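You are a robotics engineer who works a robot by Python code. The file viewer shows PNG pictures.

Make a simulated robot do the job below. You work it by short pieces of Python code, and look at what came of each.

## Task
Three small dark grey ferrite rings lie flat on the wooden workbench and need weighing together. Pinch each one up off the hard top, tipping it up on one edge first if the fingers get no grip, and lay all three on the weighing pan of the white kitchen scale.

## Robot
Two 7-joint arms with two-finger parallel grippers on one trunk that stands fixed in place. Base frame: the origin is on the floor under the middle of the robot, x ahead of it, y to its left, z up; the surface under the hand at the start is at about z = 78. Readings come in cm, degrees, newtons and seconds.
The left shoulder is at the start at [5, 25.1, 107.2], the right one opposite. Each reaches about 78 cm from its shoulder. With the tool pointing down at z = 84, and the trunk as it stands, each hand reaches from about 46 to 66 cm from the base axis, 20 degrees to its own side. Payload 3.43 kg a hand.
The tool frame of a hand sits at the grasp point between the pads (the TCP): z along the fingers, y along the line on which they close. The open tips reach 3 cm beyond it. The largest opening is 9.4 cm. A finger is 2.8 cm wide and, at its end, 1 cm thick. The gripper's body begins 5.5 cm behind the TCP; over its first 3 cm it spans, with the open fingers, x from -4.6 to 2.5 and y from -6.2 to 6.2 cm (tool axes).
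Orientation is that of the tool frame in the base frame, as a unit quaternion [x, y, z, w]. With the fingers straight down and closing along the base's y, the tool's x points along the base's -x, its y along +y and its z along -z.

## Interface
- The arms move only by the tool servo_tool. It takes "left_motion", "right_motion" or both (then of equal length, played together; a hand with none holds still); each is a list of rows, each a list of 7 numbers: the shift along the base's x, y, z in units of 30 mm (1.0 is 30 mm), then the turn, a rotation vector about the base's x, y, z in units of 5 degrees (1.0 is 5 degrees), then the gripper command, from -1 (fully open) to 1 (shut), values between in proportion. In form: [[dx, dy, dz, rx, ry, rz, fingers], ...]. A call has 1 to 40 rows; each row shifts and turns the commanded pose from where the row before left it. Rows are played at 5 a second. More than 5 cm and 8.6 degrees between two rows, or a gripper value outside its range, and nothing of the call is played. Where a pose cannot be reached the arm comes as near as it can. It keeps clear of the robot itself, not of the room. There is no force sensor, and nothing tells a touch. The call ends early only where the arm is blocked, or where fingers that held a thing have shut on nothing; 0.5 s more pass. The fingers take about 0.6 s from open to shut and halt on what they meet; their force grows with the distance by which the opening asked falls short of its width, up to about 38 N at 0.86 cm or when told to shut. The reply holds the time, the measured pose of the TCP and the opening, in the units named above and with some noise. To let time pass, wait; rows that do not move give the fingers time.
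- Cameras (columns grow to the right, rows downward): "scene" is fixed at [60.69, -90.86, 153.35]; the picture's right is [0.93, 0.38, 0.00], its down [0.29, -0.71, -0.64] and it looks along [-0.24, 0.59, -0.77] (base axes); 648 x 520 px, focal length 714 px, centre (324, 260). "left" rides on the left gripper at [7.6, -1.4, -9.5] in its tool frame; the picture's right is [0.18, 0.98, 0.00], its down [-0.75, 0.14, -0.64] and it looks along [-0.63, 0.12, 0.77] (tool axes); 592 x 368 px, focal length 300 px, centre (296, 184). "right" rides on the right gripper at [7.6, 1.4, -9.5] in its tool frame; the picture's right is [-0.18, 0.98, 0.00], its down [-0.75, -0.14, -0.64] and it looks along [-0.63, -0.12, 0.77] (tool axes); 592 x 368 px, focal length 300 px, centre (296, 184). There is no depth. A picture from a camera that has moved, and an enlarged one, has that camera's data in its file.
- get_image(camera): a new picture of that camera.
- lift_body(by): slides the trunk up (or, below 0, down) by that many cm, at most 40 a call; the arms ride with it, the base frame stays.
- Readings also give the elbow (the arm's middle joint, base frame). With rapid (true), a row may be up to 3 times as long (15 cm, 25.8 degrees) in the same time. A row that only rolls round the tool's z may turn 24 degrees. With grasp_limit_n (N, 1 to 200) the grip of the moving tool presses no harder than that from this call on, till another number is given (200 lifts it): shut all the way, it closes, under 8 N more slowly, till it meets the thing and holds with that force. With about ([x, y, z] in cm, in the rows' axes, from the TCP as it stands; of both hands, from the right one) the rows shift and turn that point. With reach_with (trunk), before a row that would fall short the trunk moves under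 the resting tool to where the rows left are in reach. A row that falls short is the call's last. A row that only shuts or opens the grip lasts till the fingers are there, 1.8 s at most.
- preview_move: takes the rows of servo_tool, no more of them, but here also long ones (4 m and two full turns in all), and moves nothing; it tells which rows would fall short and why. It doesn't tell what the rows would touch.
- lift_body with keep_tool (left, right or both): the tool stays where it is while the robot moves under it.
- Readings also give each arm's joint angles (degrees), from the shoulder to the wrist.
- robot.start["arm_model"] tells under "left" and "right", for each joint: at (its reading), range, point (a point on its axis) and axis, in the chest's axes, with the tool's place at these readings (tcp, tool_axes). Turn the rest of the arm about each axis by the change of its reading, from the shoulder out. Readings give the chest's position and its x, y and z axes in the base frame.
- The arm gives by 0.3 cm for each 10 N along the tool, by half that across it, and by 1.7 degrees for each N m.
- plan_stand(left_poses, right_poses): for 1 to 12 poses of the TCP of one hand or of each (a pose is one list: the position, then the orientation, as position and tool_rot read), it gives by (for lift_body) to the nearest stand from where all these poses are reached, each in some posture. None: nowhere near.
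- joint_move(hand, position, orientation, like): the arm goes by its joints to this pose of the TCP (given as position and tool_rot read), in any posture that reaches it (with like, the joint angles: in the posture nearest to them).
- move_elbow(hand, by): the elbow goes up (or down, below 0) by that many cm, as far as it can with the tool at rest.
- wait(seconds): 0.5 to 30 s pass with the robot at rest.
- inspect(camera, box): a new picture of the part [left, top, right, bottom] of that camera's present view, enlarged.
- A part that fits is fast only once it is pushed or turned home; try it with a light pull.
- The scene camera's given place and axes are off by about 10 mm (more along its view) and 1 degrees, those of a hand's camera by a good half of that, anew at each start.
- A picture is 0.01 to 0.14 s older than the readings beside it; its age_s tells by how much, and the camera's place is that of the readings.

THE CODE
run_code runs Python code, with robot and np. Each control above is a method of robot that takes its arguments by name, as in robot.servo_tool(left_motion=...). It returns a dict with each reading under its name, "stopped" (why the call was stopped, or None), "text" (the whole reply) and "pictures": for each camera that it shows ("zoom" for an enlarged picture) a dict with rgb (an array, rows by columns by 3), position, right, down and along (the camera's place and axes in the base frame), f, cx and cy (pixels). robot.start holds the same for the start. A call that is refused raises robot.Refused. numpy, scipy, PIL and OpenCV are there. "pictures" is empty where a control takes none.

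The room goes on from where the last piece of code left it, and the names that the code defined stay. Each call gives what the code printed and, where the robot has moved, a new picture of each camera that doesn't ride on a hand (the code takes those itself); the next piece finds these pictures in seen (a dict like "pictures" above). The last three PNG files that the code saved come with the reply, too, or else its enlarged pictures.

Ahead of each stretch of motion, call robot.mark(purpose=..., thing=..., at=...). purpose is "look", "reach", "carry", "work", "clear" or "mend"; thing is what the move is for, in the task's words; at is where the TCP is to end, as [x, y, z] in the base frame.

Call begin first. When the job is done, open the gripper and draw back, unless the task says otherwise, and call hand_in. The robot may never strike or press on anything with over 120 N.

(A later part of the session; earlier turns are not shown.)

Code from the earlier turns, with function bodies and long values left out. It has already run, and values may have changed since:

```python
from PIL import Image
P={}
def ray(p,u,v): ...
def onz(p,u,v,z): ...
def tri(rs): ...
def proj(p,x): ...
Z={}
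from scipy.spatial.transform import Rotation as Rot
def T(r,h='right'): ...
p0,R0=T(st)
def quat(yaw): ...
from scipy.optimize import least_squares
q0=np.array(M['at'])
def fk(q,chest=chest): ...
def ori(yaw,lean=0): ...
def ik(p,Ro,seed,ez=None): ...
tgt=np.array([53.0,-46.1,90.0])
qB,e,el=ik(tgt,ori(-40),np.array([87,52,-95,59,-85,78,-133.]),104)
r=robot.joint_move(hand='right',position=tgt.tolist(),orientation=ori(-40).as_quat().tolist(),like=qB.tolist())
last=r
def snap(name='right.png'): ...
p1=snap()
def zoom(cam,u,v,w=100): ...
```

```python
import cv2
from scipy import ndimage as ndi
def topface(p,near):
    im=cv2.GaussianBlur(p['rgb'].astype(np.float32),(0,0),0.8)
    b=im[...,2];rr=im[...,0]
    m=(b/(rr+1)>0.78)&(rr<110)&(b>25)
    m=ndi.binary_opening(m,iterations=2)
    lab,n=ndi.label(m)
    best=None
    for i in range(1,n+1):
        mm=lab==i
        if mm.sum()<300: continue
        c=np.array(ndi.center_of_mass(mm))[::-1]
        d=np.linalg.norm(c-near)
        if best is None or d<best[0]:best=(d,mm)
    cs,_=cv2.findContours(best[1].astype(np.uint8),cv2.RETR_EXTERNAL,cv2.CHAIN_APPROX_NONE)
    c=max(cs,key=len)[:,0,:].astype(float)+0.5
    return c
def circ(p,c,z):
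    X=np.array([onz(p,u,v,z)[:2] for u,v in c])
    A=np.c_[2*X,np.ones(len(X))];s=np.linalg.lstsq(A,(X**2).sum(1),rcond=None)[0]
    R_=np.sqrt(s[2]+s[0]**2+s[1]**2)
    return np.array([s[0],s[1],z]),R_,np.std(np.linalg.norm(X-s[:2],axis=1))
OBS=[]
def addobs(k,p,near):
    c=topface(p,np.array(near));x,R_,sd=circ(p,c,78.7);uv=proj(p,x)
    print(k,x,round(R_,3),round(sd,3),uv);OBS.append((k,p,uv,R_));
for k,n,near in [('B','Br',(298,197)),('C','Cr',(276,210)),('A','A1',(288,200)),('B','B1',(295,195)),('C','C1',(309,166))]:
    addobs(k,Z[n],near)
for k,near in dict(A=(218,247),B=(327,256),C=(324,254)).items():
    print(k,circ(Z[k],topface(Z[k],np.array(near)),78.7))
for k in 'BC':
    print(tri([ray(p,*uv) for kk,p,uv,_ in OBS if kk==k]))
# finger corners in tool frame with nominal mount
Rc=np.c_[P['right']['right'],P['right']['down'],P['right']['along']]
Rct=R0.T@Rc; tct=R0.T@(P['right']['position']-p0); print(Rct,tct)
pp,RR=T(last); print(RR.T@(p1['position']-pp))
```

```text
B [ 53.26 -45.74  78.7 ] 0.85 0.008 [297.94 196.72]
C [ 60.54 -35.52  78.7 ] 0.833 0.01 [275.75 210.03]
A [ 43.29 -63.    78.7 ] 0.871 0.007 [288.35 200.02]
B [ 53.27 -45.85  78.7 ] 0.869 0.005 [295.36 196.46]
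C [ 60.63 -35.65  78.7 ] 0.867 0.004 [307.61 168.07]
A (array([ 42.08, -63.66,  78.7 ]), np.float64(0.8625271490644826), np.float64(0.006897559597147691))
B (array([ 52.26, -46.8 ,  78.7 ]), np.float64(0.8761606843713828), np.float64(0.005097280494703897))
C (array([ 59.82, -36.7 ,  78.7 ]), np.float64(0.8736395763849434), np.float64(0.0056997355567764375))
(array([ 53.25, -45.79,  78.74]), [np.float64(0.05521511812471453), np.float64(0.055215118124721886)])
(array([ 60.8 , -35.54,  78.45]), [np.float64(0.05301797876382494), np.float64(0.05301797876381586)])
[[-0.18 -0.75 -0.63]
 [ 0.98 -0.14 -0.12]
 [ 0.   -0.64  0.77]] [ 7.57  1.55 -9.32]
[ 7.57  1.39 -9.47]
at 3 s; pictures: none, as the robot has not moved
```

```python
tc0=np.array([7.6,1.4,-9.5])
U,_,Vt=np.linalg.svd(Rct);Rct=U@Vt
def nrm(p,uv): return np.array([(uv[0]-p['cx'])/p['f'],(uv[1]-p['cy'])/p['f']])
FING=[(1,-1,9.4,nrm(Z['fl'],(255.5,66))),(-1,-1,9.4,nrm(Z['fl'],(351,267))),(1,1,9.4,nrm(Z['fr'],(233,49))),(-1,1,9.4,nrm(Z['fr'],(227,293)))]
def bundle():
    views=[]
    for k,p,uv,_ in OBS:
        key=tuple(p['position'])
        if key not in views:views.append(key)
    def f(x):
        dr=Rot.from_rotvec(x[:3]).as_matrix();dt=x[3:6];zt=x[6];w=x[7];tz=x[8]
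        XY=dict(zip('ABC',x[9:15].reshape(3,2)));dv=x[15:].reshape(-1,3)
        e=[*(x[:3]/np.radians(.5)),*(dt/.4),(w-1.4)/.06,(tz-3)/.04,*(dv.ravel()/.07)]
        for sx,sy,g,n in FING:
            q=(Rct@dr).T@(np.array([sx*w,sy*g/2,tz])-tc0-dt);e+=list((q[:2]/q[2]-n)/.002)
        for k,p,uv,_ in OBS:
            Rc=np.c_[p['right'],p['down'],p['along']];Rt=Rc@Rct.T
            o=p['position']+Rt@dt+dv[views.index(tuple(p['position']))]
            q=(Rc@dr).T@(np.array([*XY[k],zt])-o);e+=list((q[:2]/q[2]-nrm(p,uv))/.0015)
        return e
    x0=np.r_[np.zeros(6),78.7,1.4,3,43.3,-63,53.2,-45.8,60.6,-35.6,np.zeros(3*len(views))]
    s=least_squares(f,x0);sd=np.sqrt(np.diag(np.linalg.inv(s.jac.T@s.jac)))
    x=s.x
    print('rot',np.degrees(x[:3]),'dt',x[3:6],sd[3:6],'ztop',x[6].round(2),sd[6].round(2),'w,tz',x[7:9],'cost',s.cost.round(1));print(x[9:15],x[15:])
    return x
BX=bundle()
def corr(p):
    Rc=np.c_[p['right'],p['down'],p['along']];Rt=Rc@Rct.T;R2=Rc@Rot.from_rotvec(BX[:3]).as_matrix()
    return dict(p,position=p['position']+Rt@BX[3:6],right=R2[:,0],down=R2[:,1],along=R2[:,2])
# ring height
def overlay(p,cen,Rr,hs,name):
    im=cv2.resize(p['rgb'],None,fx=2,fy=2,interpolation=cv2.INTER_CUBIC).copy()
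    for h,col in zip(hs,[(255,0,0),(0,255,0),(0,200,255),(255,0,255)]):
        for a in np.linspace(0,2*np.pi,60):
            uv=proj(p,cen+np.array([Rr*np.cos(a),Rr*np.sin(a),-h]))*2
            cv2.circle(im,(int(uv[0]),int(uv[1])),1,col,-1)
    Image.fromarray(im).save(name)
x,R_,_=circ(Z['A1'],topface(Z['A1'],np.array((288,200))),78.7)
overlay(Z['A1'],x,0.885,[0,.6,.7,.8],'ov.png')
```

```text
rot [-0.04 -0.16  0.77] dt [-0.05 -0.1   0.22] [0.06 0.08 0.07] ztop 78.48 0.27 w,tz [1.37 3.  ] cost 2.6
[ 43.12 -62.86  53.29 -45.96  60.81 -35.82] [ 0.  0.  0. -0. -0. -0.]
at 3 s; pictures: ov.png
```

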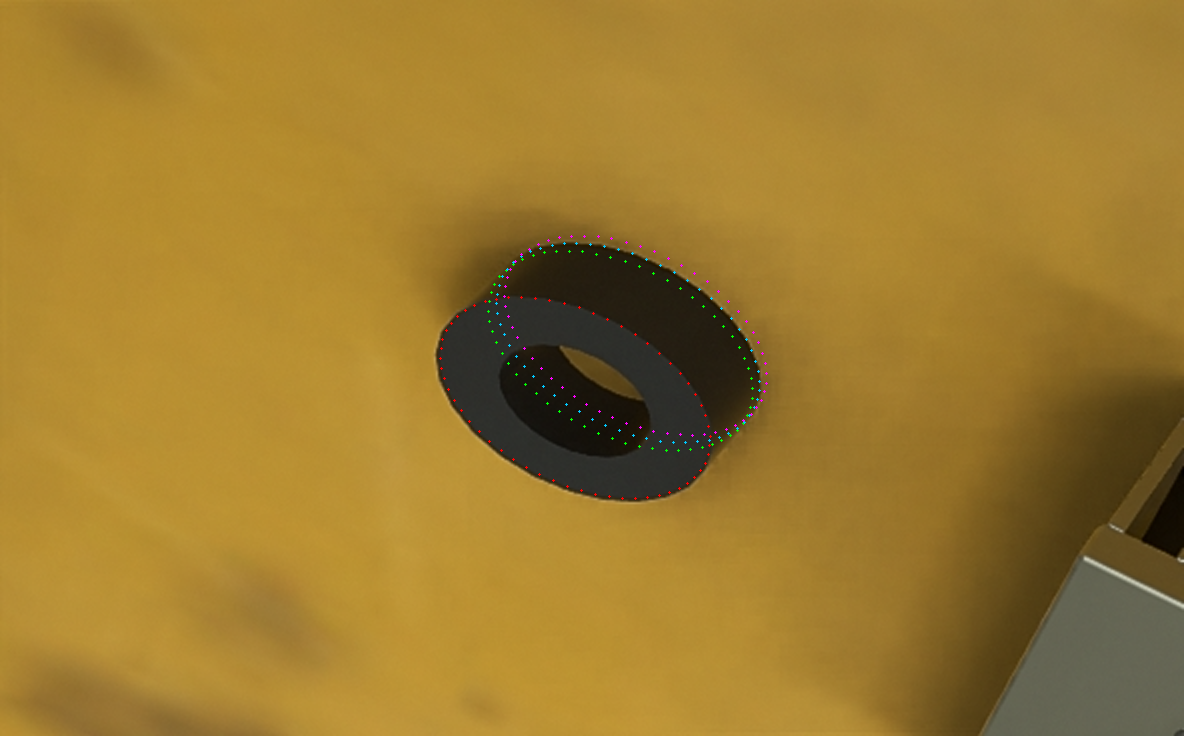

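```python
cmdp=np.array([53.0,-46.1,90.0]);cmdR=ori(-40);cmdg=-1.0
def gv(gap): return float(np.clip(1-2*gap/9.4,-1,1))
def mkrows(ps,Rs,gs):
    rows=[];p=cmdp;R_=cmdR
    for a,b,g in zip(ps,Rs,gs):
        rows.append([*((a-p)/3),*(np.degrees((b*R_.inv()).as_rotvec())/5),g]);p=a;R_=b
    return [[float(v) for v in r] for r in rows]
def play(ps,Rs,gs,**kw):
    global cmdp,cmdR,cmdg,last
    r=robot.servo_tool(right_motion=mkrows(ps,Rs,gs),**kw)
    cmdp,cmdR,cmdg=np.array(ps[-1]),Rs[-1],gs[-1];last=r
    print('stopped',r['stopped'],'t',r['t'],'cmd',cmdp,*[(k,r[k]) for k in r if k.startswith('right_')],r['chest position'])
    if r['stopped']:print(r['text'])
    return r
def line(p,Ro=None,g=None,n=6):
    p=np.array(p,float);Ro=cmdR if Ro is None else Ro;g=cmdg if g is None else g
    s=np.arange(1,n+1)/n;s=s*s*(3-2*s);rv=(Ro*cmdR.inv()).as_rotvec()
    return [cmdp+(p-cmdp)*k for k in s],[Rot.from_rotvec(rv*k)*cmdR for k in s],[cmdg+(g-cmdg)*min(1,(i+1)/max(1,n-2)) for i in range(n)]
robot.mark(purpose='reach',thing='ferrite ring (middle one)',at=[53.3,-45.95,81.0])
r=play(*line([53.3,-45.95,82.8],g=gv(3.6),n=6))
p2=snap()
uv=proj(corr(p2),[53.29,-45.96,78.5]);print(uv)
Z['B2']=zoom('right',*uv)
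Z['F2']=zoom('right',298,150,150)
```

```text
stopped None t 5.0 cmd [ 53.3  -45.95  82.8 ] ('right_position', [53.34, -45.94, 82.7]) ('right_tool_rot', [0.341, 0.94, 0.0, -0.002]) ('right_finger_gap', 3.61) ('right_joint angles', [70.9, 50.4, -65.6, 58.9, -105.1, 91.9, -134.4]) ('right_elbow', [24.6, -46.58, 101.14]) [0.02, 0.07, 107.29]
[295.14 127.46]
at 5 s; pictures: scene, right.png
```

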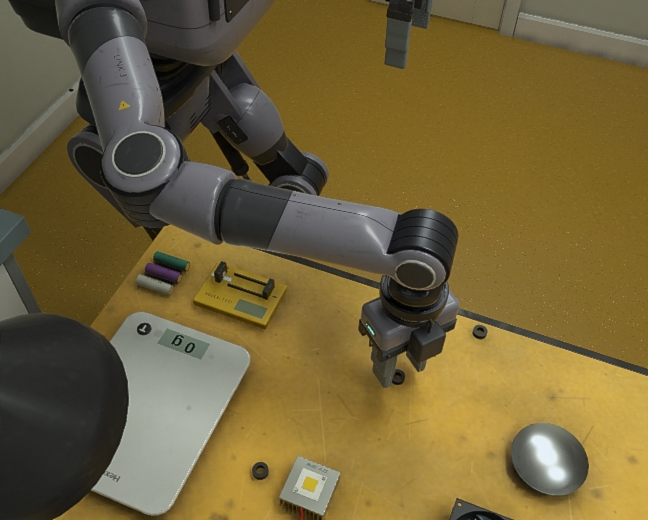

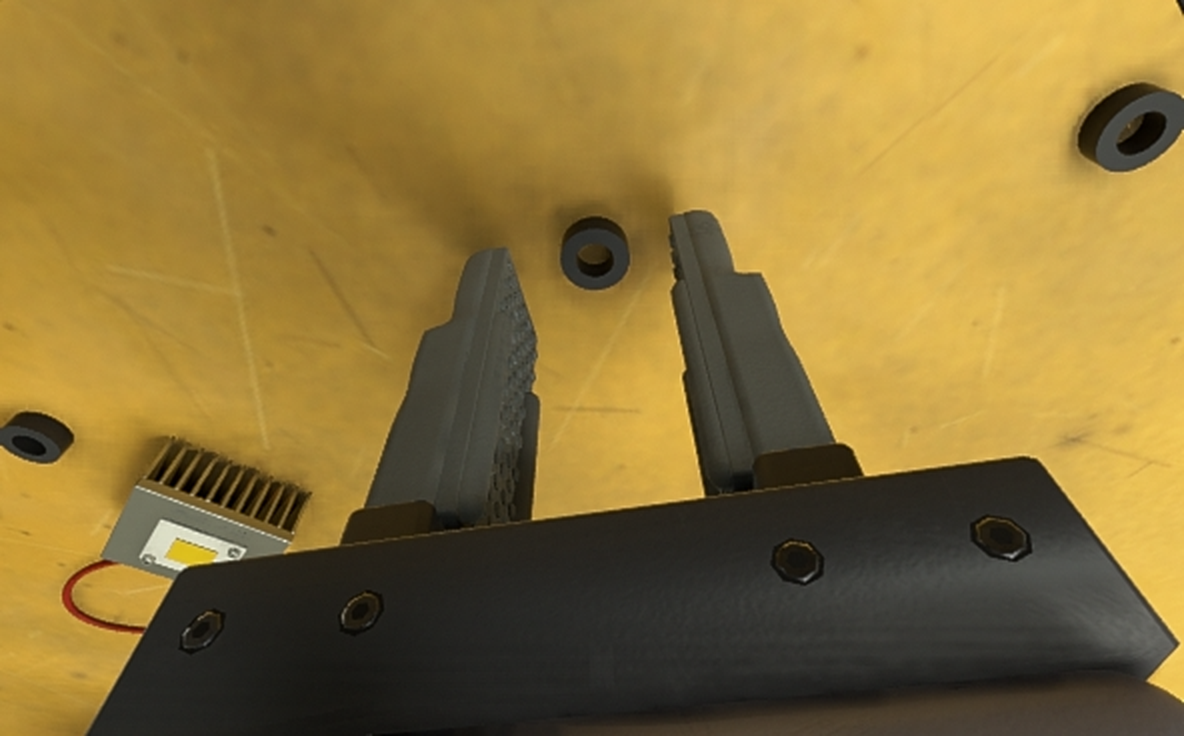

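```python
Z['A2']=zoom('right',15,221);Z['C2']=zoom('right',570,65)
def tozoom(pz,p,uv): return nrm(p,uv)*pz['f']+np.array([pz['cx'],pz['cy']])
addobs('B',Z['B2'],tozoom(Z['B2'],p2,(297,129)))
for k,n,uv in [('A','A2',(14,222)),('C','C2',(571,66))]:
    p=Z[n];c=topface(p,tozoom(p,p2,uv));c=c[(c[:,0]>4)&(c[:,0]<588)]
    x,R_,sd=circ(p,c,78.7);print(k,x,R_,sd)
    if sd<0.02:OBS.append((k,p,proj(p,x),R_))
BX=bundle()
for zt in (78.2,78.4,78.6,78.8):
    print(zt,[ (k,round((R_+0.9/p['f']*np.linalg.norm(onz(p,*uv,78.7)-p['position']))*(corr(p)['position'][2]-zt)/(p['position'][2]-78.7),3).item()) for k,p,uv,R_ in OBS])
Image.fromarray(Z['F2']['rgb']).save('f2.png')
pp,RR=T(last)
for sx in(1,-1):
    for sy in (1,-1):
        print(sx,sy,proj(corr(Z['F2']),Z['F2']['position']+RR@(np.array([1.37*sx,1.805*sy,3])-tc0)))
print(Z['F2']['position']-RR@tc0)
```

```text
B [ 53.52 -45.89  78.7 ] 0.872 0.004 [311.23 203.34]
A [ 43.52 -63.09  78.7 ] 0.878304812094998 0.008155613639003663
C [ 60.82 -35.74  78.7 ] 0.8634693567590576 0.0045223912412949464
rot [-0.19 -0.17  0.81] dt [-0.02 -0.09  0.24] [0.05 0.06 0.06] ztop 78.4 0.18 w,tz [1.37 3.  ] cost 5.0
[ 43.2  -63.01  53.43 -46.02  60.99 -35.86] [-0.01 -0.01 -0.01  0.09 -0.03  0.01 -0.09  0.04  0.  ]
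78.2 [('B', 0.878), ('C', 0.863), ('A', 0.898), ('B', 0.891), ('C', 0.891), ('B', 0.897), ('A', 0.91), ('C', 0.89)]
78.4 [('B', 0.872), ('C', 0.857), ('A', 0.889), ('B', 0.883), ('C', 0.882), ('B', 0.884), ('A', 0.896), ('C', 0.877)]
78.6 [('B', 0.866), ('C', 0.851), ('A', 0.881), ('B', 0.874), ('C', 0.874), ('B', 0.871), ('A', 0.883), ('C', 0.864)]
78.8 [('B', 0.861), ('C', 0.846), ('A', 0.872), ('B', 0.866), ('C', 0.865), ('B', 0.858), ('A', 0.87), ('C', 0.851)]
1 1 [432.43  20.72]
1 -1 [121.84  78.95]
-1 1 [458.4  217.17]
-1 -1 [182.08 263.26]
[ 53.46 -45.91  82.71]
at 5 s; pictures: f2.png
```

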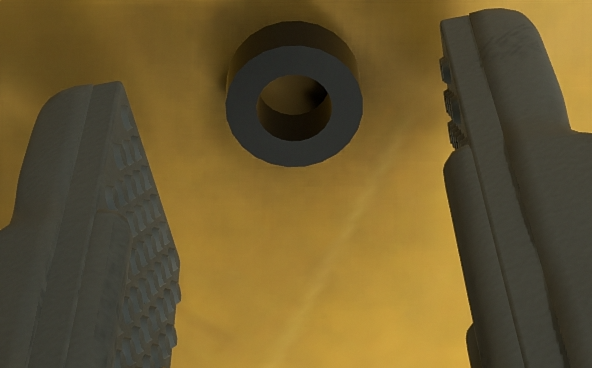

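```python
FING=[(a,b,9.5,n) for a,b,g,n in FING[:4]]+[(1,1,3.71,nrm(Z['F2'],(439.5,20.5))),(1,-1,3.71,nrm(Z['F2'],(121.5,81))),(-1,-1,3.71,nrm(Z['F2'],(181,264)))]
BX=bundle()
robot.mark(purpose='reach',thing='ferrite ring (middle one)',at=[53.38,-46.0,81.05])
ps,Rs,gs=line([53.38,-46.0,81.05],n=3)
ps.append(ps[-1]);Rs.append(Rs[-1]);gs.append(gs[-1])
ps.append(ps[-1]);Rs.append(Rs[-1]);gs.append(1.0)
r=play(ps,Rs,gs,grasp_limit_n=15)
p3=snap()
z=zoom('right',298,150,150);Image.fromarray(z['rgb']).save('z.png')
```

```text
rot [-0.2  -0.09  0.83] dt [ 0.07 -0.1   0.12] [0.05 0.05 0.06] ztop 78.51 0.17 w,tz [1.38 3.  ] cost 5.1
[ 43.16 -62.95  53.39 -45.97  60.96 -35.79] [-0.01 -0.   -0.01  0.09 -0.04  0.01 -0.09  0.04  0.  ]
stopped None t 7.6 cmd [ 53.38 -46.    81.05] ('right_position', [53.5, -45.9, 80.89]) ('right_tool_rot', [0.341, 0.94, 0.0, -0.002]) ('right_finger_gap', 1.62) ('right_joint angles', [69.3, 49.8, -66.0, 57.8, -105.3, 89.7, -134.9]) ('right_elbow', [24.69, -46.58, 100.73]) [0.02, 0.07, 107.29]
at 8 s; pictures: scene, right.png, z.png
```

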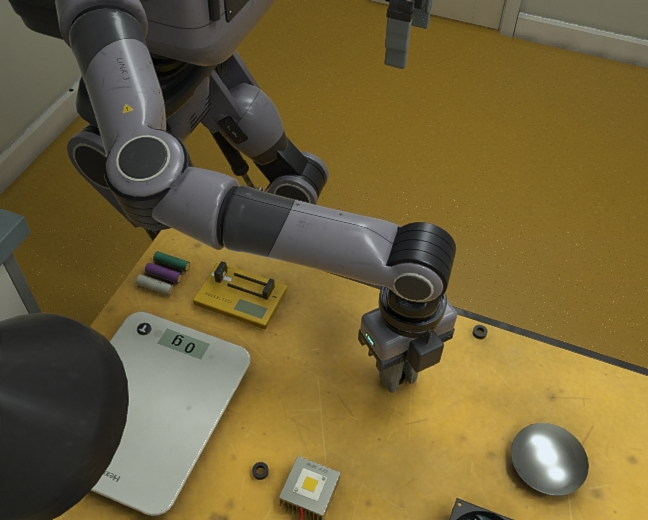

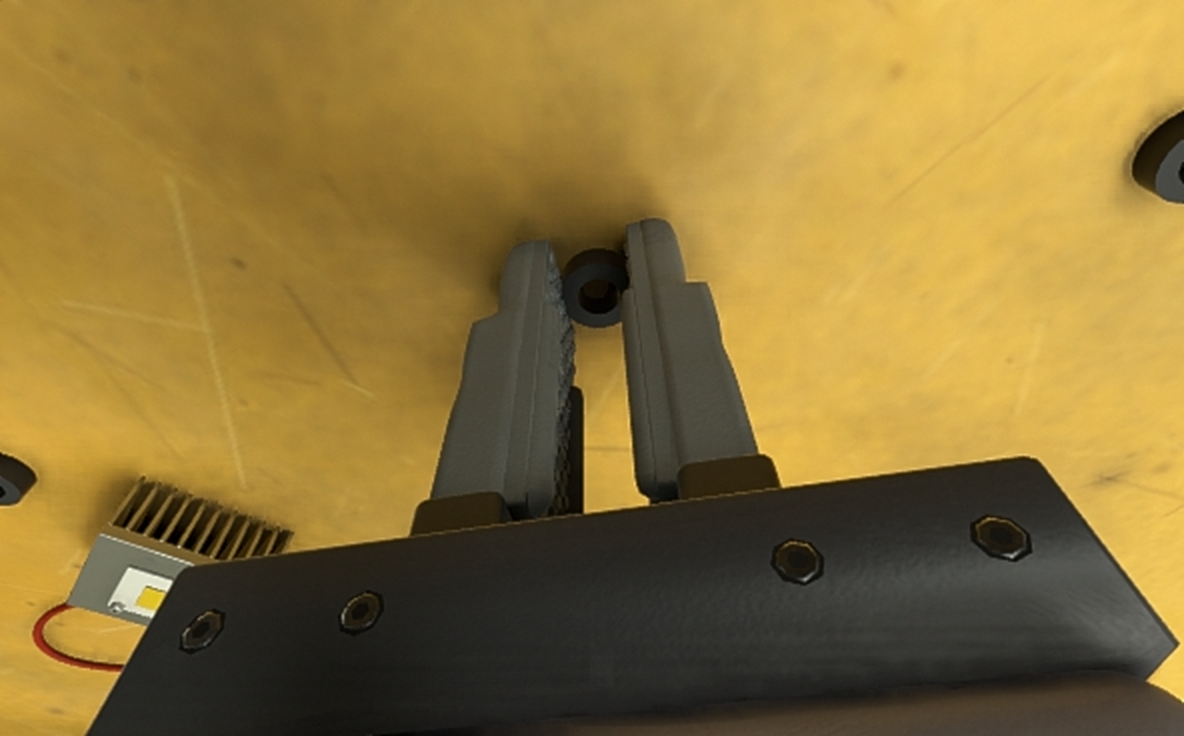

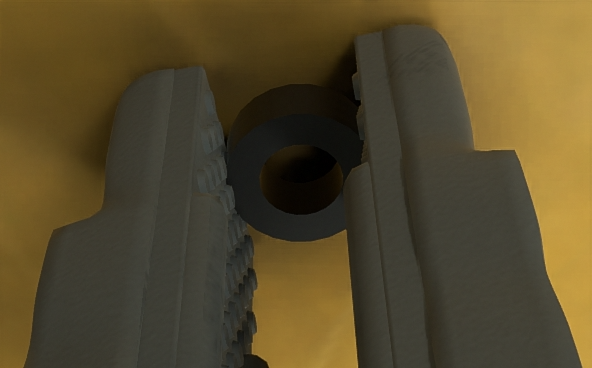

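```python
RW={k:np.array([*BX[9+2*i:11+2*i],BX[6]]) for i,k in enumerate('ABC')}
SO={}
for k,near in dict(A=(218,247),B=(327,256),C=(324,254)).items():
    x,_,_=circ(Z[k],topface(Z[k],np.array(near)),78.7);SO[k]=nrm(Z[k],proj(Z[k],x))
ps_=P['scene'];Rs_=np.c_[ps_['right'],ps_['down'],ps_['along']]
def fs(x):
    e=[*(x[:3]/np.radians(1)),*(x[3:]/1.0)]
    for k in 'ABC':
        q=(Rs_@Rot.from_rotvec(x[:3]).as_matrix()).T@(RW[k]-ps_['position']-x[3:]);e+=list((q[:2]/q[2]-SO[k])/.0007)
    return e
s=least_squares(fs,np.zeros(6));SX=s.x;print(np.degrees(SX[:3]),SX[3:],s.fun)
def cs(p):
    R2=Rs_@Rot.from_rotvec(SX[:3]).as_matrix()
    return dict(p,position=p['position']+SX[3:],right=R2[:,0],down=R2[:,1],along=R2[:,2])
for a,b in [((426,266),(96.3,63)),((456,157),(148.3,28.3)),((475,123),(172.3,22.2)),((478,151),(162,38))]:
    print(tri([ray(cs(Z['lamp']),*a),ray(corr(P['right']),*b)]))
for uv in [(305,42),(577,136),(366,523),(207,455),(325,88),(255,422)]:
    print(uv,onz(cs(Z['lamp']),*uv,80.2))
for uv in [(420,174),(319,398),(556,495)]:
    print(uv,onz(cs(Z['A']),*uv,80))
print(tri([ray(cs(Z['A']),420,174),ray(corr(p2),68,243),ray(corr(p1),123.5,172)]))
print(tri([ray(cs(Z['A']),319,398),ray(corr(p2),51,278),ray(corr(p1),104.5,206)]))
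```

```text
[ 0.04  0.46 -0.27] [ 0.46  0.34 -0.04] [ 0.04  0.46 -0.27  0.46  0.34 -0.04 -0.07  0.04  0.35 -0.12 -0.25  0.08]
(array([ 32.78, -59.74,  79.67]), [np.float64(0.1061225384049535), np.float64(0.10612253840494765)])
(array([ 31.07, -53.5 ,  79.67]), [np.float64(0.06109215535577418), np.float64(0.06109215535576996)])
(array([ 31.02, -51.23,  79.71]), [np.float64(0.07339092972395699), np.float64(0.07339092972394162)])
(array([ 32.  , -52.72,  79.68]), [np.float64(0.08878607227220212), np.float64(0.08878607227220148)])
(305, 42) [ 19.93 -50.4   80.2 ]
(577, 136) [ 36.56 -50.18  80.2 ]
(366, 523) [ 36.67 -72.35  80.2 ]
(207, 455) [ 28.28 -72.4   80.2 ]
(325, 88) [ 22.57 -52.64  80.2 ]
(255, 422) [ 29.45 -70.2   80.2 ]
(420, 174) [ 46.62 -60.53  80.  ]
(319, 398) [ 46.64 -65.49  80.  ]
(556, 495) [ 51.6  -65.49  80.  ]
(array([ 46.62, -60.51,  79.98]), [np.float64(0.00931183473232336), np.float64(0.10604849974025289), np.float64(0.10710742634735002)])
(array([ 46.62, -65.46,  79.96]), [np.float64(0.017088710857981654), np.float64(0.11652350365224472), np.float64(0.12962805041564954)])
at 8 s; pictures: none, as the robot has not moved
```

```python
def simq(q,wps,n=30):
    q=np.array(q,float);out=[]
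    for pt,Rt in wps:
        a0,b0,_=fk(q);rv=(Rt*Rot.from_matrix(b0).inv()).as_rotvec()
        for k in np.arange(1,n+1)/n:
            pk=a0+(np.array(pt)-a0)*k;Rk=Rot.from_rotvec(rv*k)*Rot.from_matrix(b0)
            for it in range(2):
                a,b,c=fk(q);J=np.zeros((6,7))
                for j in range(7):
                    qq=q.copy();qq[j]+=.01;a2,b2,_=fk(qq)
                    J[:,j]=np.r_[a2-a,Rot.from_matrix(b2@b.T).as_rotvec()*30]/.01
                q=q+np.linalg.pinv(J)@np.r_[pk-a,(Rk*Rot.from_matrix(b).inv()).as_rotvec()*30]
        print(pt,q.round(0),fk(q)[2][3])
    return q
simq([78.3,51.6,-64.2,60.9,-104.6,100.9,-133.8],[([53.5,-45.9,80.9],ori(-40))],10)
qs=simq(last['right_joint angles'],[([53,-46,86],ori(-40)),([41,-53,86],ori(-40)),([27,-59.5,86],ori(-40)),([27,-59.5,83],ori(-40))])
simq(qs,[([45,-47,86],ori(-30)),([61,-35.8,81],ori(-20))])
print([proj(cs(P['scene']),x) for x in fk(qs)[2][3:]])
z=robot.inspect(camera='scene',box=[0,190,180,335])
```

```text
[53.5, -45.9, 80.9] [  69.   50.  -66.   57. -106.   90. -135.] [ 24.65 -46.57 100.67]
[53, -46, 86] [  74.   52.  -65.   61. -105.   96. -133.] [ 24.27 -47.4  102.57]
[41, -53, 86] [  64.   79.  -63.   86.  -95.   91. -134.] [ 12.15 -53.97 104.73]
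[27, -59.5, 86] [  58.  107.  -72.  100.  -83.   76. -147.] [ -0.61 -54.1  111.5 ]
[27, -59.5, 83] [  57.  106.  -75.   99.  -84.   71. -147.] [  0.1  -54.29 111.09]
[45, -47, 86] [  67.   69.  -64.   86.  -98.   94. -135.] [ 16.67 -52.29 103.34]
[61, -35.8, 81] [  77.   25.  -70.   31. -108.   88. -156.] [ 32.19 -36.14 101.84]
[array([-128.84,   85.04]), array([-68.19, 149.4 ]), array([102.53, 267.68]), array([115.35, 303.03])]
at 8 s; pictures: 105_zoom.png
```

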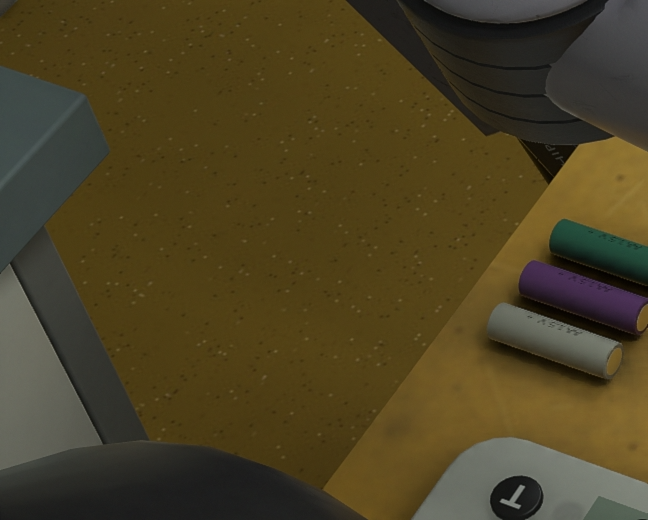

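```python
def arc(p,Ro=None,g=None,h0=7,h1=6,n=14,gs_from=3):
    p=np.array(p,float);Ro=cmdR if Ro is None else Ro;g=cmdg if g is None else g
    c=[cmdp,cmdp+[0,0,h0],p+[0,0,h1],p]
    t=np.linspace(0,1,400)[:,None]
    B=(1-t)**3*c[0]+3*(1-t)**2*t*c[1]+3*(1-t)*t**2*c[2]+t**3*c[3]
    L=np.r_[0,np.cumsum(np.linalg.norm(np.diff(B,axis=0),axis=1))];L/=L[-1]
    s=np.arange(1,n+1)/n;s=s*s*(3-2*s)
    ps=[np.array([np.interp(k,L,B[:,j]) for j in range(3)]) for k in s]
    tt=np.interp(s,L,t[:,0]);w=tt*tt*(3-2*tt);rv=(Ro*cmdR.inv()).as_rotvec()
    return ps,[Rot.from_rotvec(rv*k)*cmdR for k in w],[cmdg+(g-cmdg)*float(np.clip((i-gs_from)/2,0,1)) for i in range(n)]
tr=arc([26.8,-60.3,84.0],h0=8,h1=4,n=15)
print(np.array(tr[0]))
pv=robot.preview_move(right_motion=mkrows(*tr));print(pv['text'])
if 'every row' in pv['text']:
    robot.mark(purpose='carry',thing='ferrite ring to the weighing pan',at=[26.8,-60.3,82.95])
    r=play(*tr)
    p4=snap()
    z=zoom('right',298,150,150);Image.fromarray(z['rgb']).save('z.png')
```

```text
[[ 53.35 -46.01  81.47]
 [ 53.01 -46.2   82.6 ]
 [ 51.91 -46.79  83.94]
 [ 50.07 -47.78  85.09]
 [ 47.73 -49.04  85.94]
 [ 45.06 -50.48  86.54]
 [ 42.2  -52.02  86.9 ]
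 [ 39.26 -53.59  87.05]
 [ 36.38 -55.14  87.  ]
 [ 33.67 -56.61  86.79]
 [ 31.23 -57.92  86.41]
 [ 29.18 -59.02  85.87]
 [ 27.67 -59.83  85.19]
 [ 26.89 -60.25  84.41]
 [ 26.8  -60.3   84.  ]]
every row is in reach
stopped None t 10.9 cmd [ 26.8 -60.3  84. ] ('right_position', [26.67, -60.42, 84.1]) ('right_tool_rot', [0.341, 0.94, 0.0, -0.002]) ('right_finger_gap', 1.62) ('right_joint angles', [57.2, 106.5, -74.2, 97.5, -83.0, 73.3, -148.9]) ('right_elbow', [-0.13, -54.3, 111.09]) [0.1, 0.05, 107.26]
at 11 s; pictures: scene, right.png, z.png
```

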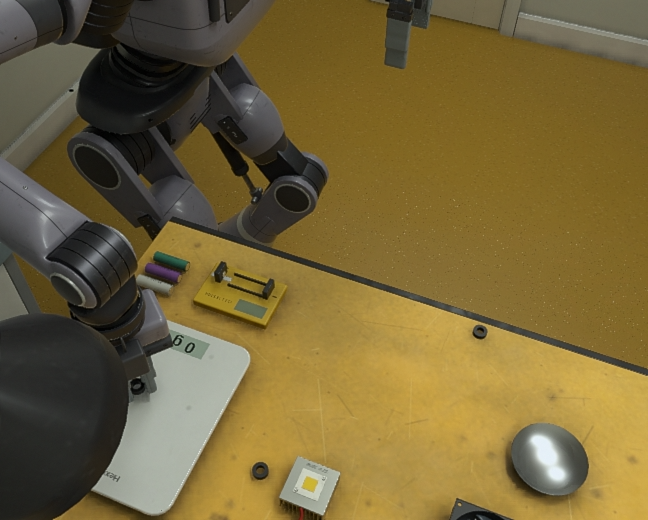

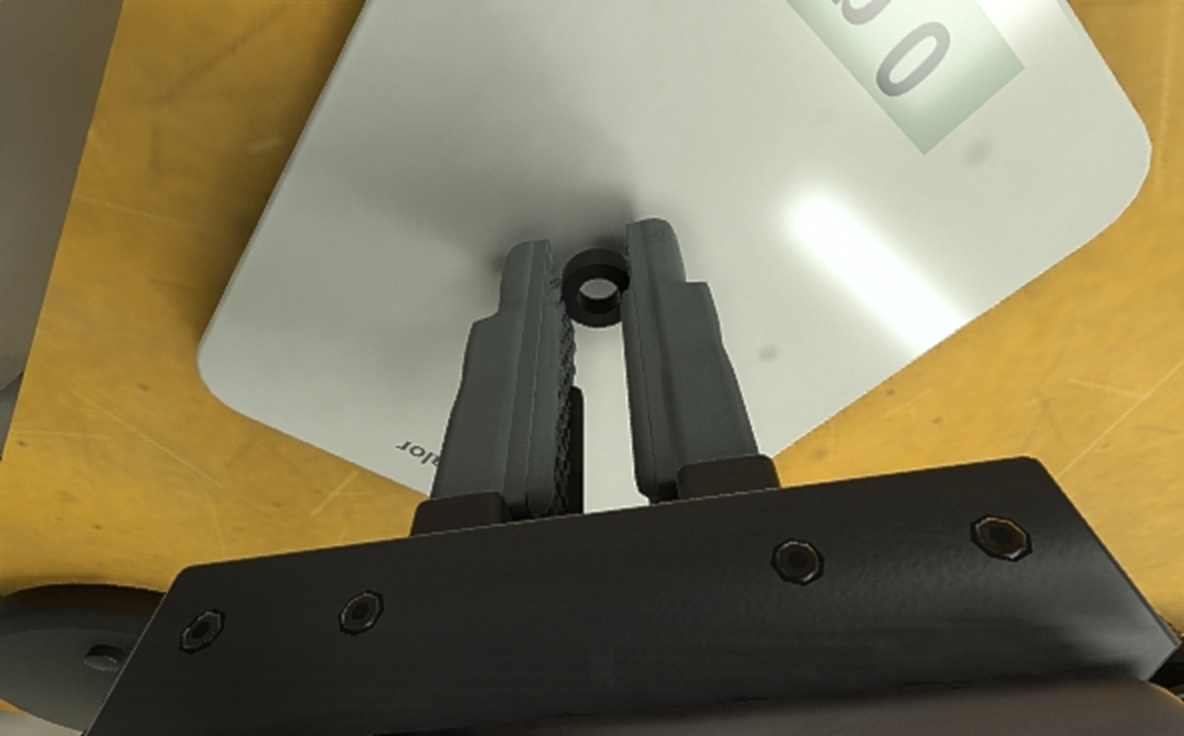

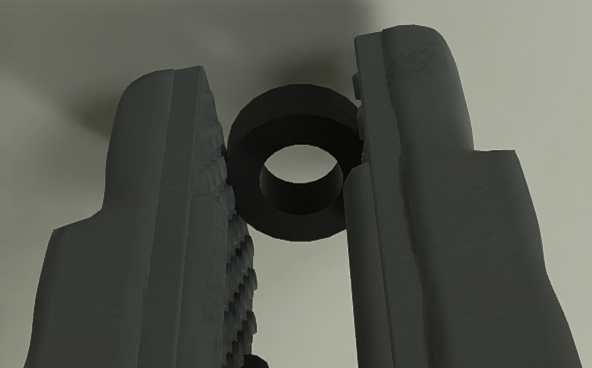

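```python
for a,b,c in [((426,266),(96.3,63),(384,176.5)),((456,157),(148.3,28.3),(462.3,77.3)),((475,123),(172.3,22.2),(512.5,34.5)),((478,151),(162,38),(488.5,76))]:
    print(tri([ray(cs(Z['lamp']),*a),ray(corr(P['right']),*b),ray(corr(p4),*c)]))
print(p4['position']-T(last)[1]@tc0)
print('lamp base',onz(corr(p4),50,330,80))
```

```text
(array([ 32.73, -59.72,  79.54]), [np.float64(0.09345320634164708), np.float64(0.167697096988901), np.float64(0.10965338454808968)])
(array([ 31.02, -53.5 ,  79.54]), [np.float64(0.05601967218601812), np.float64(0.12487067466390549), np.float64(0.09571250678047019)])
(array([ 30.97, -51.2 ,  79.6 ]), [np.float64(0.05648551592918769), np.float64(0.12819582395487863), np.float64(0.08946525893864457)])
(array([ 31.94, -52.71,  79.53]), [np.float64(0.07547218134409008), np.float64(0.1606987585245674), np.float64(0.1115662990982597)])
[ 26.63 -60.28  83.89]
lamp base [ 21.58 -92.21  80.  ]
at 11 s; pictures: none, as the robot has not moved
```

```python
def ext(tr,*gl):
    ps,Rs,gs=tr
    for g in gl: ps.append(ps[-1]);Rs.append(Rs[-1]);gs.append(gs[-1] if g is None else g)
    return ps,Rs,gs
robot.mark(purpose='carry',thing='ferrite ring to the weighing pan',at=[26.8,-60.3,82.85])
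r=play(*ext(line([26.8,-60.3,82.85],n=3),gv(3.2)))
p5=snap()
z=zoom('right',298,150,150);Image.fromarray(z['rgb']).save('z.png')
```

```text
stopped None t 12.2 cmd [ 26.8  -60.3   82.85] ('right_position', [26.72, -60.36, 82.75]) ('right_tool_rot', [0.341, 0.94, 0.0, -0.002]) ('right_finger_gap', 3.24) ('right_joint angles', [56.3, 105.7, -75.7, 96.8, -83.2, 71.1, -149.0]) ('right_elbow', [0.3, -54.53, 110.5]) [0.1, 0.06, 107.26]
at 12 s; pictures: scene, right.png, z.png
```

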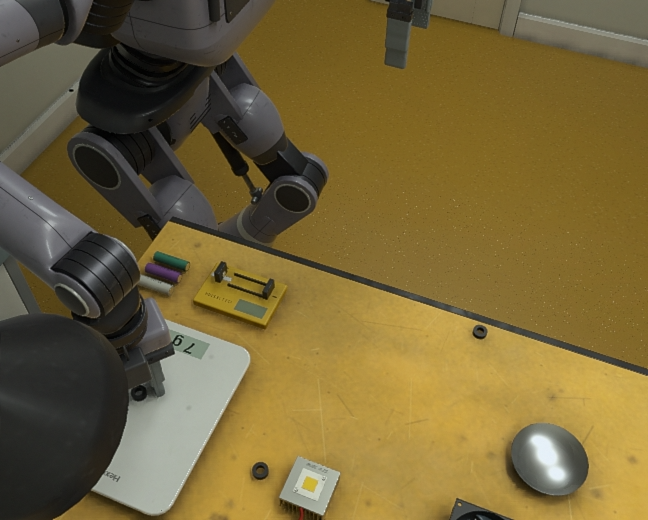

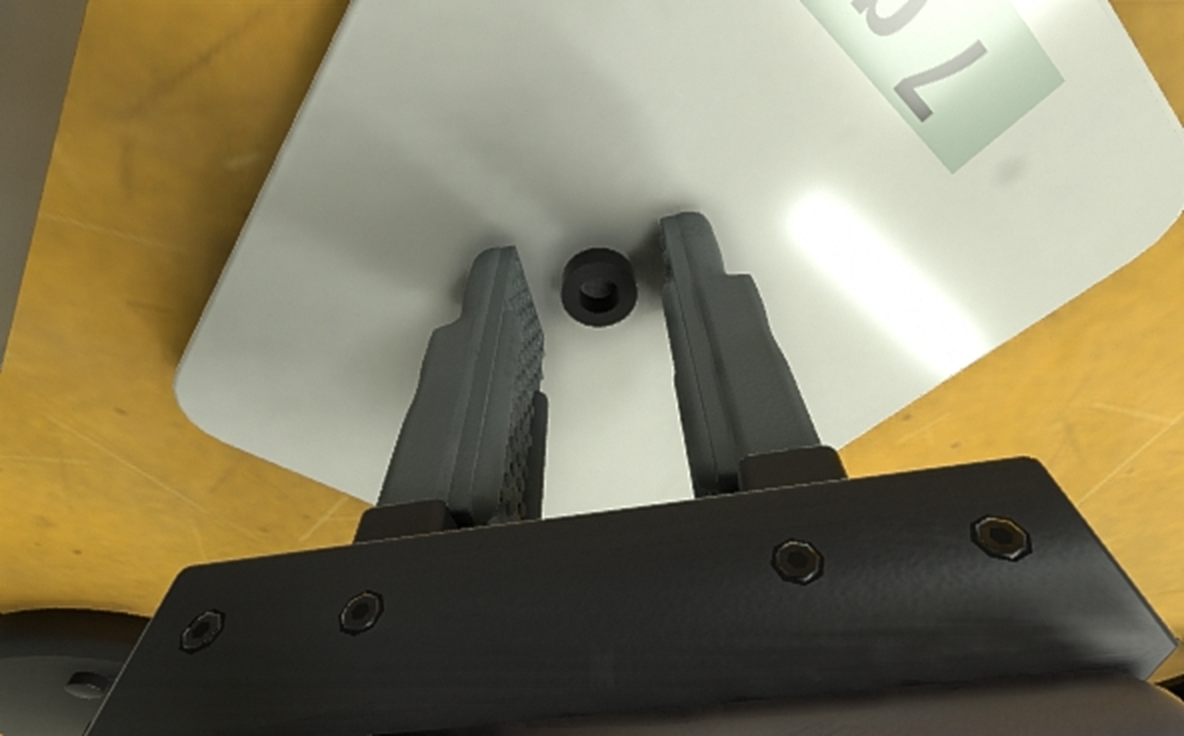

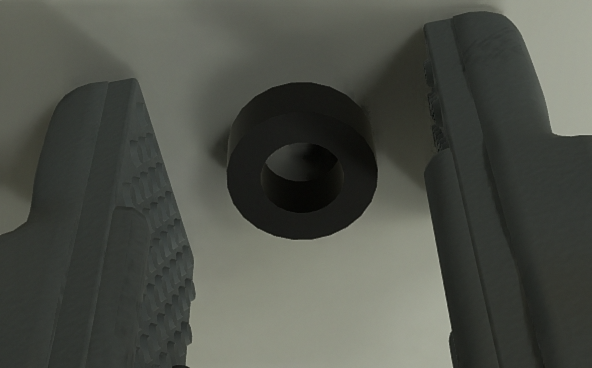

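```python
tr=arc([42.9,-62.8,83.6],h0=5,h1=3.5,n=11)
print(np.array(tr[0]))
pv=robot.preview_move(right_motion=mkrows(*tr)+[[0,0,-0.85,0,0,0,cmdg]]);print(pv['text'])
if 'every row' in pv['text']:
    robot.mark(purpose='reach',thing='ferrite ring (beside the heat sink)',at=[42.9,-62.8,81.05])
    r=play(*tr)
    p6=snap()
    uv=proj(corr(p6),RW['A']);z=zoom('right',*uv)
    print(circ(corr(z),topface(z,tozoom(z,p6,uv)),78.5),p6['position']-T(last)[1]@tc0)
```

```text
[[ 26.84 -60.31  83.29]
 [ 27.38 -60.39  84.34]
 [ 28.82 -60.61  85.36]
 [ 30.91 -60.94  86.03]
 [ 33.33 -61.31  86.36]
 [ 35.86 -61.71  86.39]
 [ 38.29 -62.08  86.15]
 [ 40.42 -62.42  85.65]
 [ 42.03 -62.67  84.91]
 [ 42.82 -62.79  84.03]
 [ 42.9  -62.8   83.6 ]]
every row is in reach
stopped None t 14.8 cmd [ 42.9 -62.8  83.6] ('right_position', [42.99, -62.82, 83.49]) ('right_tool_rot', [0.34, 0.94, -0.001, -0.002]) ('right_finger_gap', 3.24) ('right_joint angles', [64.6, 70.0, -60.2, 55.2, -100.2, 90.1, -157.2]) ('right_elbow', [16.23, -52.97, 103.2]) [0.11, 0.06, 107.26]
(array([ 43.05, -62.85,  78.5 ]), np.float64(0.8762858607571448), np.float64(0.005767795866694905)) [ 42.92 -62.7   83.51]
at 15 s; pictures: scene, right.png
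```

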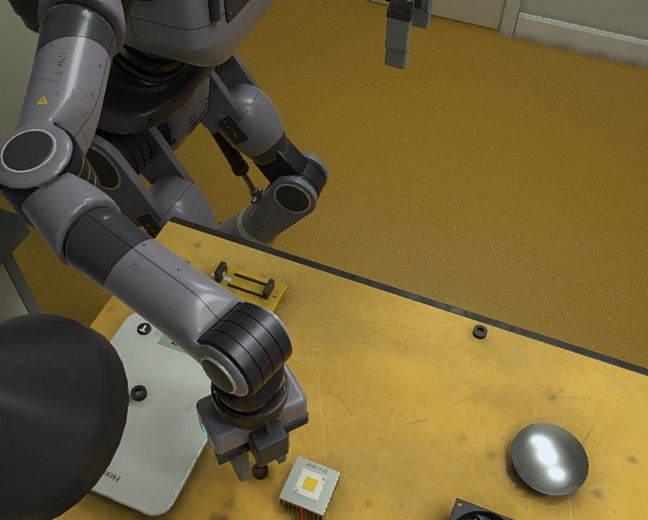

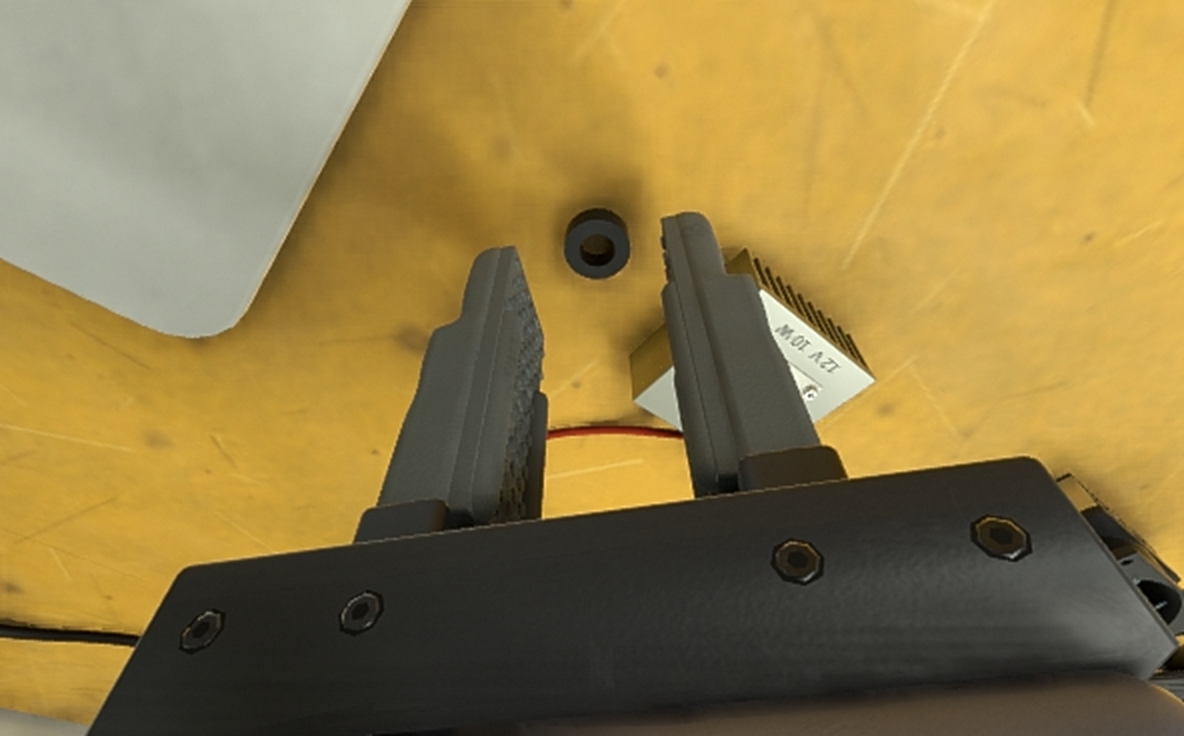

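```python
robot.mark(purpose='reach',thing='ferrite ring (beside the heat sink)',at=[42.85,-62.78,81.05])
r=play(*ext(line([42.85,-62.78,81.05],n=4),1.0))
p7=snap()
z=zoom('right',298,150,150);Image.fromarray(z['rgb']).save('z.png')
```

```text
stopped None t 17.6 cmd [ 42.85 -62.78  81.05] ('right_position', [42.95, -62.68, 80.97]) ('right_tool_rot', [0.341, 0.94, -0.001, -0.002]) ('right_finger_gap', 1.53) ('right_joint angles', [61.5, 69.2, -60.7, 54.1, -99.3, 86.3, -157.4]) ('right_elbow', [16.0, -52.3, 102.1]) [0.1, 0.06, 107.26]
at 18 s; pictures: scene, right.png, z.png
```

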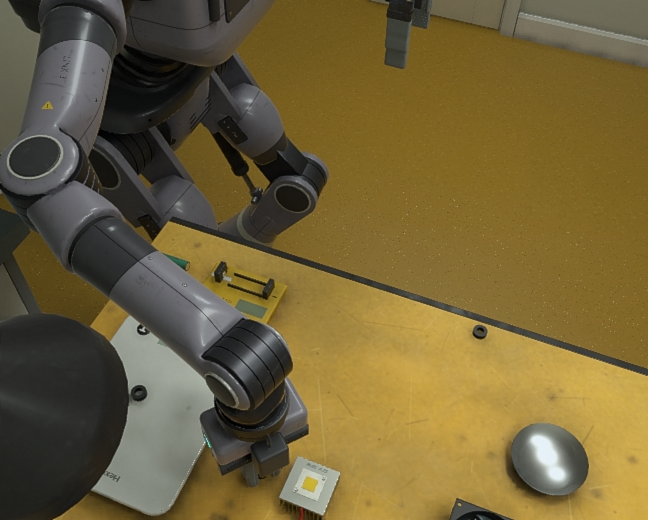

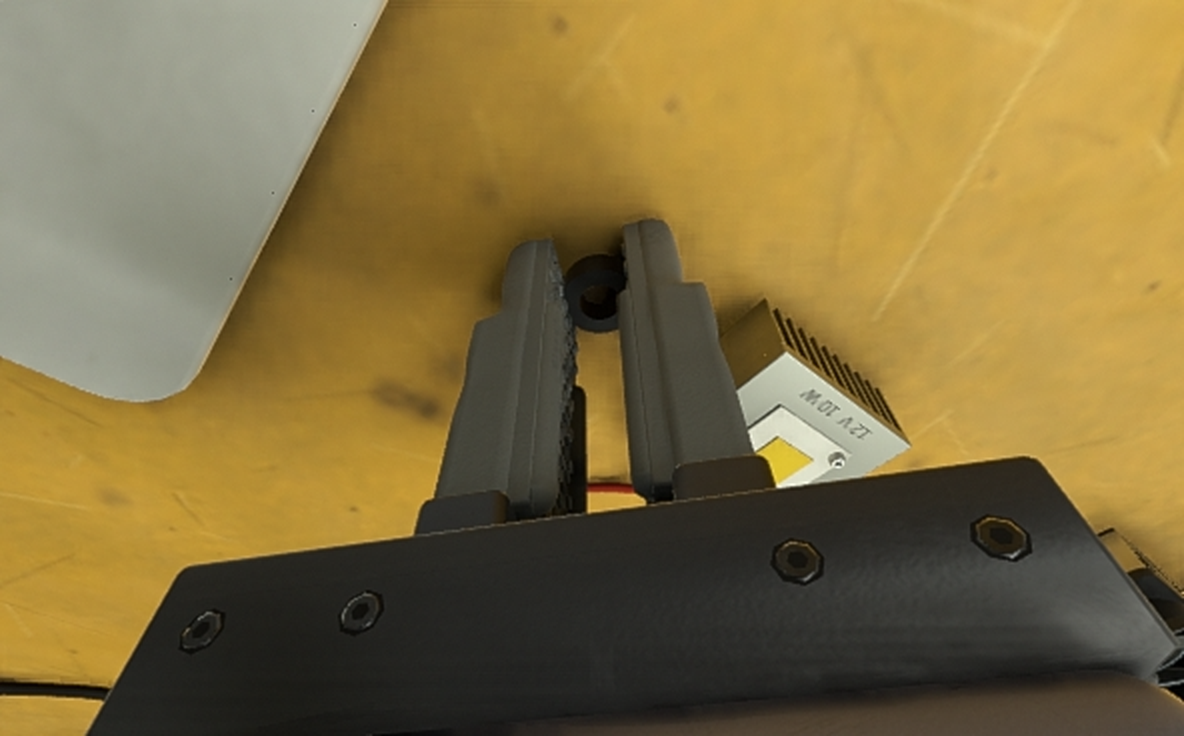

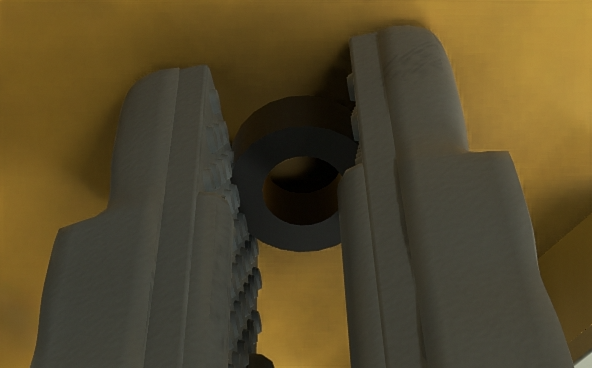

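```python
tr=arc([29.2,-62.2,82.9],h0=7,h1=4,n=12)
print(np.array(tr[0]))
pv=robot.preview_move(right_motion=mkrows(*tr));print(pv['text'])
if 'every row' in pv['text']:
    robot.mark(purpose='carry',thing='ferrite ring to the weighing pan',at=[29.2,-62.2,82.9])
    r=play(*tr)
    if r['stopped'] is None and r['right_finger_gap']>1.3:
        r=play([cmdp],[cmdR],[gv(3.2)])
    p8=snap()
```

```text
[[ 42.84 -62.78  81.4 ]
 [ 42.68 -62.77  82.34]
 [ 42.04 -62.75  83.64]
 [ 40.71 -62.69  84.86]
 [ 38.82 -62.61  85.69]
 [ 36.67 -62.52  86.07]
 [ 34.49 -62.42  86.05]
 [ 32.46 -62.34  85.68]
 [ 30.78 -62.27  85.01]
 [ 29.65 -62.22  84.1 ]
 [ 29.23 -62.2   83.25]
 [ 29.2  -62.2   82.9 ]]
every row is in reach
stopped None t 20.3 cmd [ 29.2 -62.2  82.9] ('right_position', [29.09, -62.16, 83.09]) ('right_tool_rot', [0.341, 0.94, 0.0, -0.001]) ('right_finger_gap', 1.53) ('right_joint angles', [50.8, 101.0, -68.6, 89.3, -82.5, 73.1, -151.6]) ('right_elbow', [2.66, -54.94, 110.18]) [0.1, 0.05, 107.26]
stopped None t 21.1 cmd [ 29.2 -62.2  82.9] ('right_position', [29.08, -62.16, 83.11]) ('right_tool_rot', [0.342, 0.94, 0.0, 0.0]) ('right_finger_gap', 3.22) ('right_joint angles', [50.8, 101.0, -68.6, 89.3, -82.5, 73.1, -151.6]) ('right_elbow', [2.66, -54.94, 110.18]) [0.1, 0.06, 107.26]
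at 21 s; pictures: scene, right.png
```

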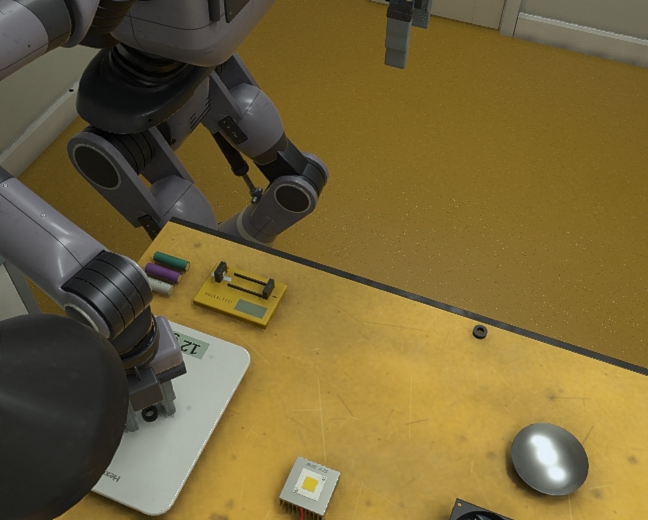

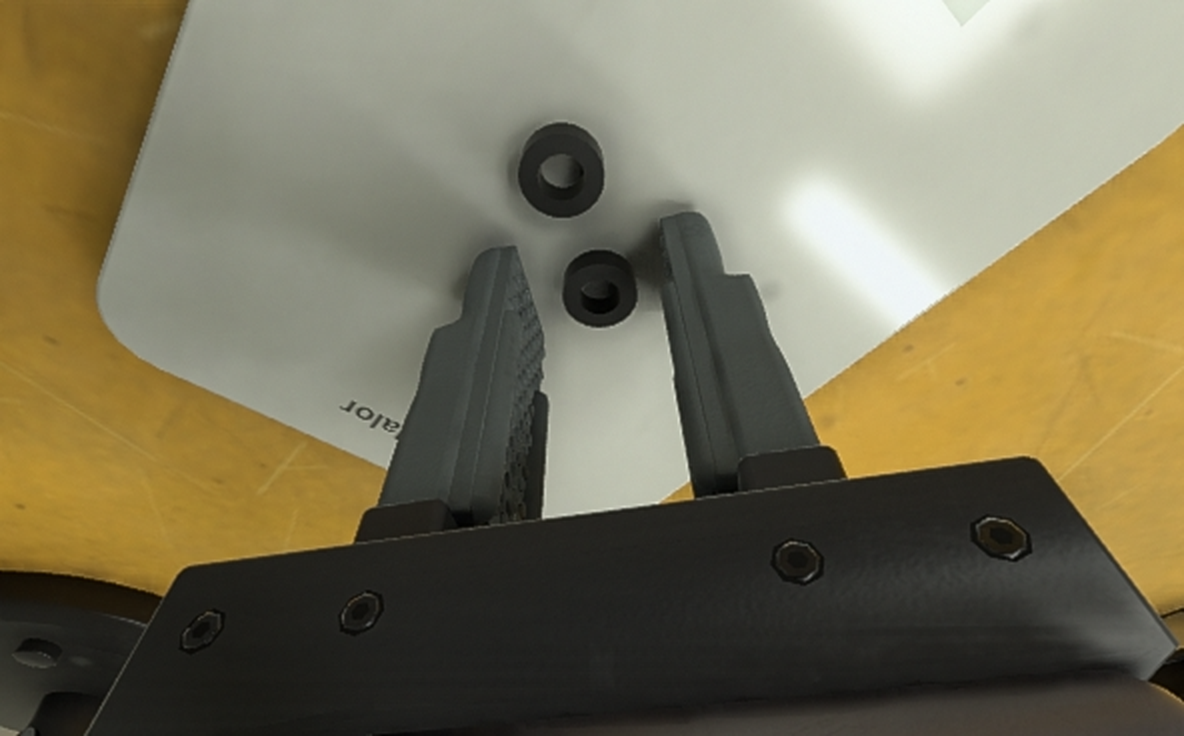

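```python
for yaw in(-40,-25):
  for lean in (0,2,4):
    Ro=ori(yaw,lean);zt=Ro.as_matrix()[:,2]
    tip=np.array([60.9,-35.8,78.05+1.4*np.sin(np.radians(lean))]);g=tip-3*zt
    tr=arc(g+[0,0,2],Ro,h0=5,h1=4,n=17)
    pv=robot.preview_move(right_motion=mkrows(*tr)+[[0,0,-1/3,0,0,0,cmdg]]*2);print(yaw,lean,g,pv['text'])
# edge strip height from several views
def plane(p,a,b):
    o,d1=ray(p,*a);_,d2=ray(p,*b);n=np.cross(d1,d2);n/=np.linalg.norm(n);return n,n@o
def edge(pl,x=61):
    A=np.array([n[1:] for n,d in pl]);b=np.array([d-n[0]*x for n,d in pl]);return np.linalg.lstsq(A,b,rcond=None)[0]
print('inner',edge([plane(cs(Z['C']),(0,68),(648,277)),plane(corr(Z['Cr']),(337,0),(349,357)),plane(corr(p1),(516,0),(592,116))]))
print('outer',edge([plane(cs(Z['C']),(0,0),(648,207)),plane(corr(Z['Cr']),(389,0),(392,352)),plane(corr(p1),(543,0),(592,77))]))
```

```text
-40 0 [ 60.9  -35.8   81.05] every row is in reach
-40 2 [ 60.82 -35.73  81.1 ] every row is in reach
-40 4 [ 60.74 -35.67  81.14] every row is in reach
-25 0 [ 60.9  -35.8   81.05] every row is in reach
-25 2 [ 60.81 -35.76  81.1 ] every row is in reach
-25 4 [ 60.71 -35.71  81.14] every row is in reach
inner [-33.97  77.76]
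outer [-32.82  77.64]
at 21 s; pictures: scene
```

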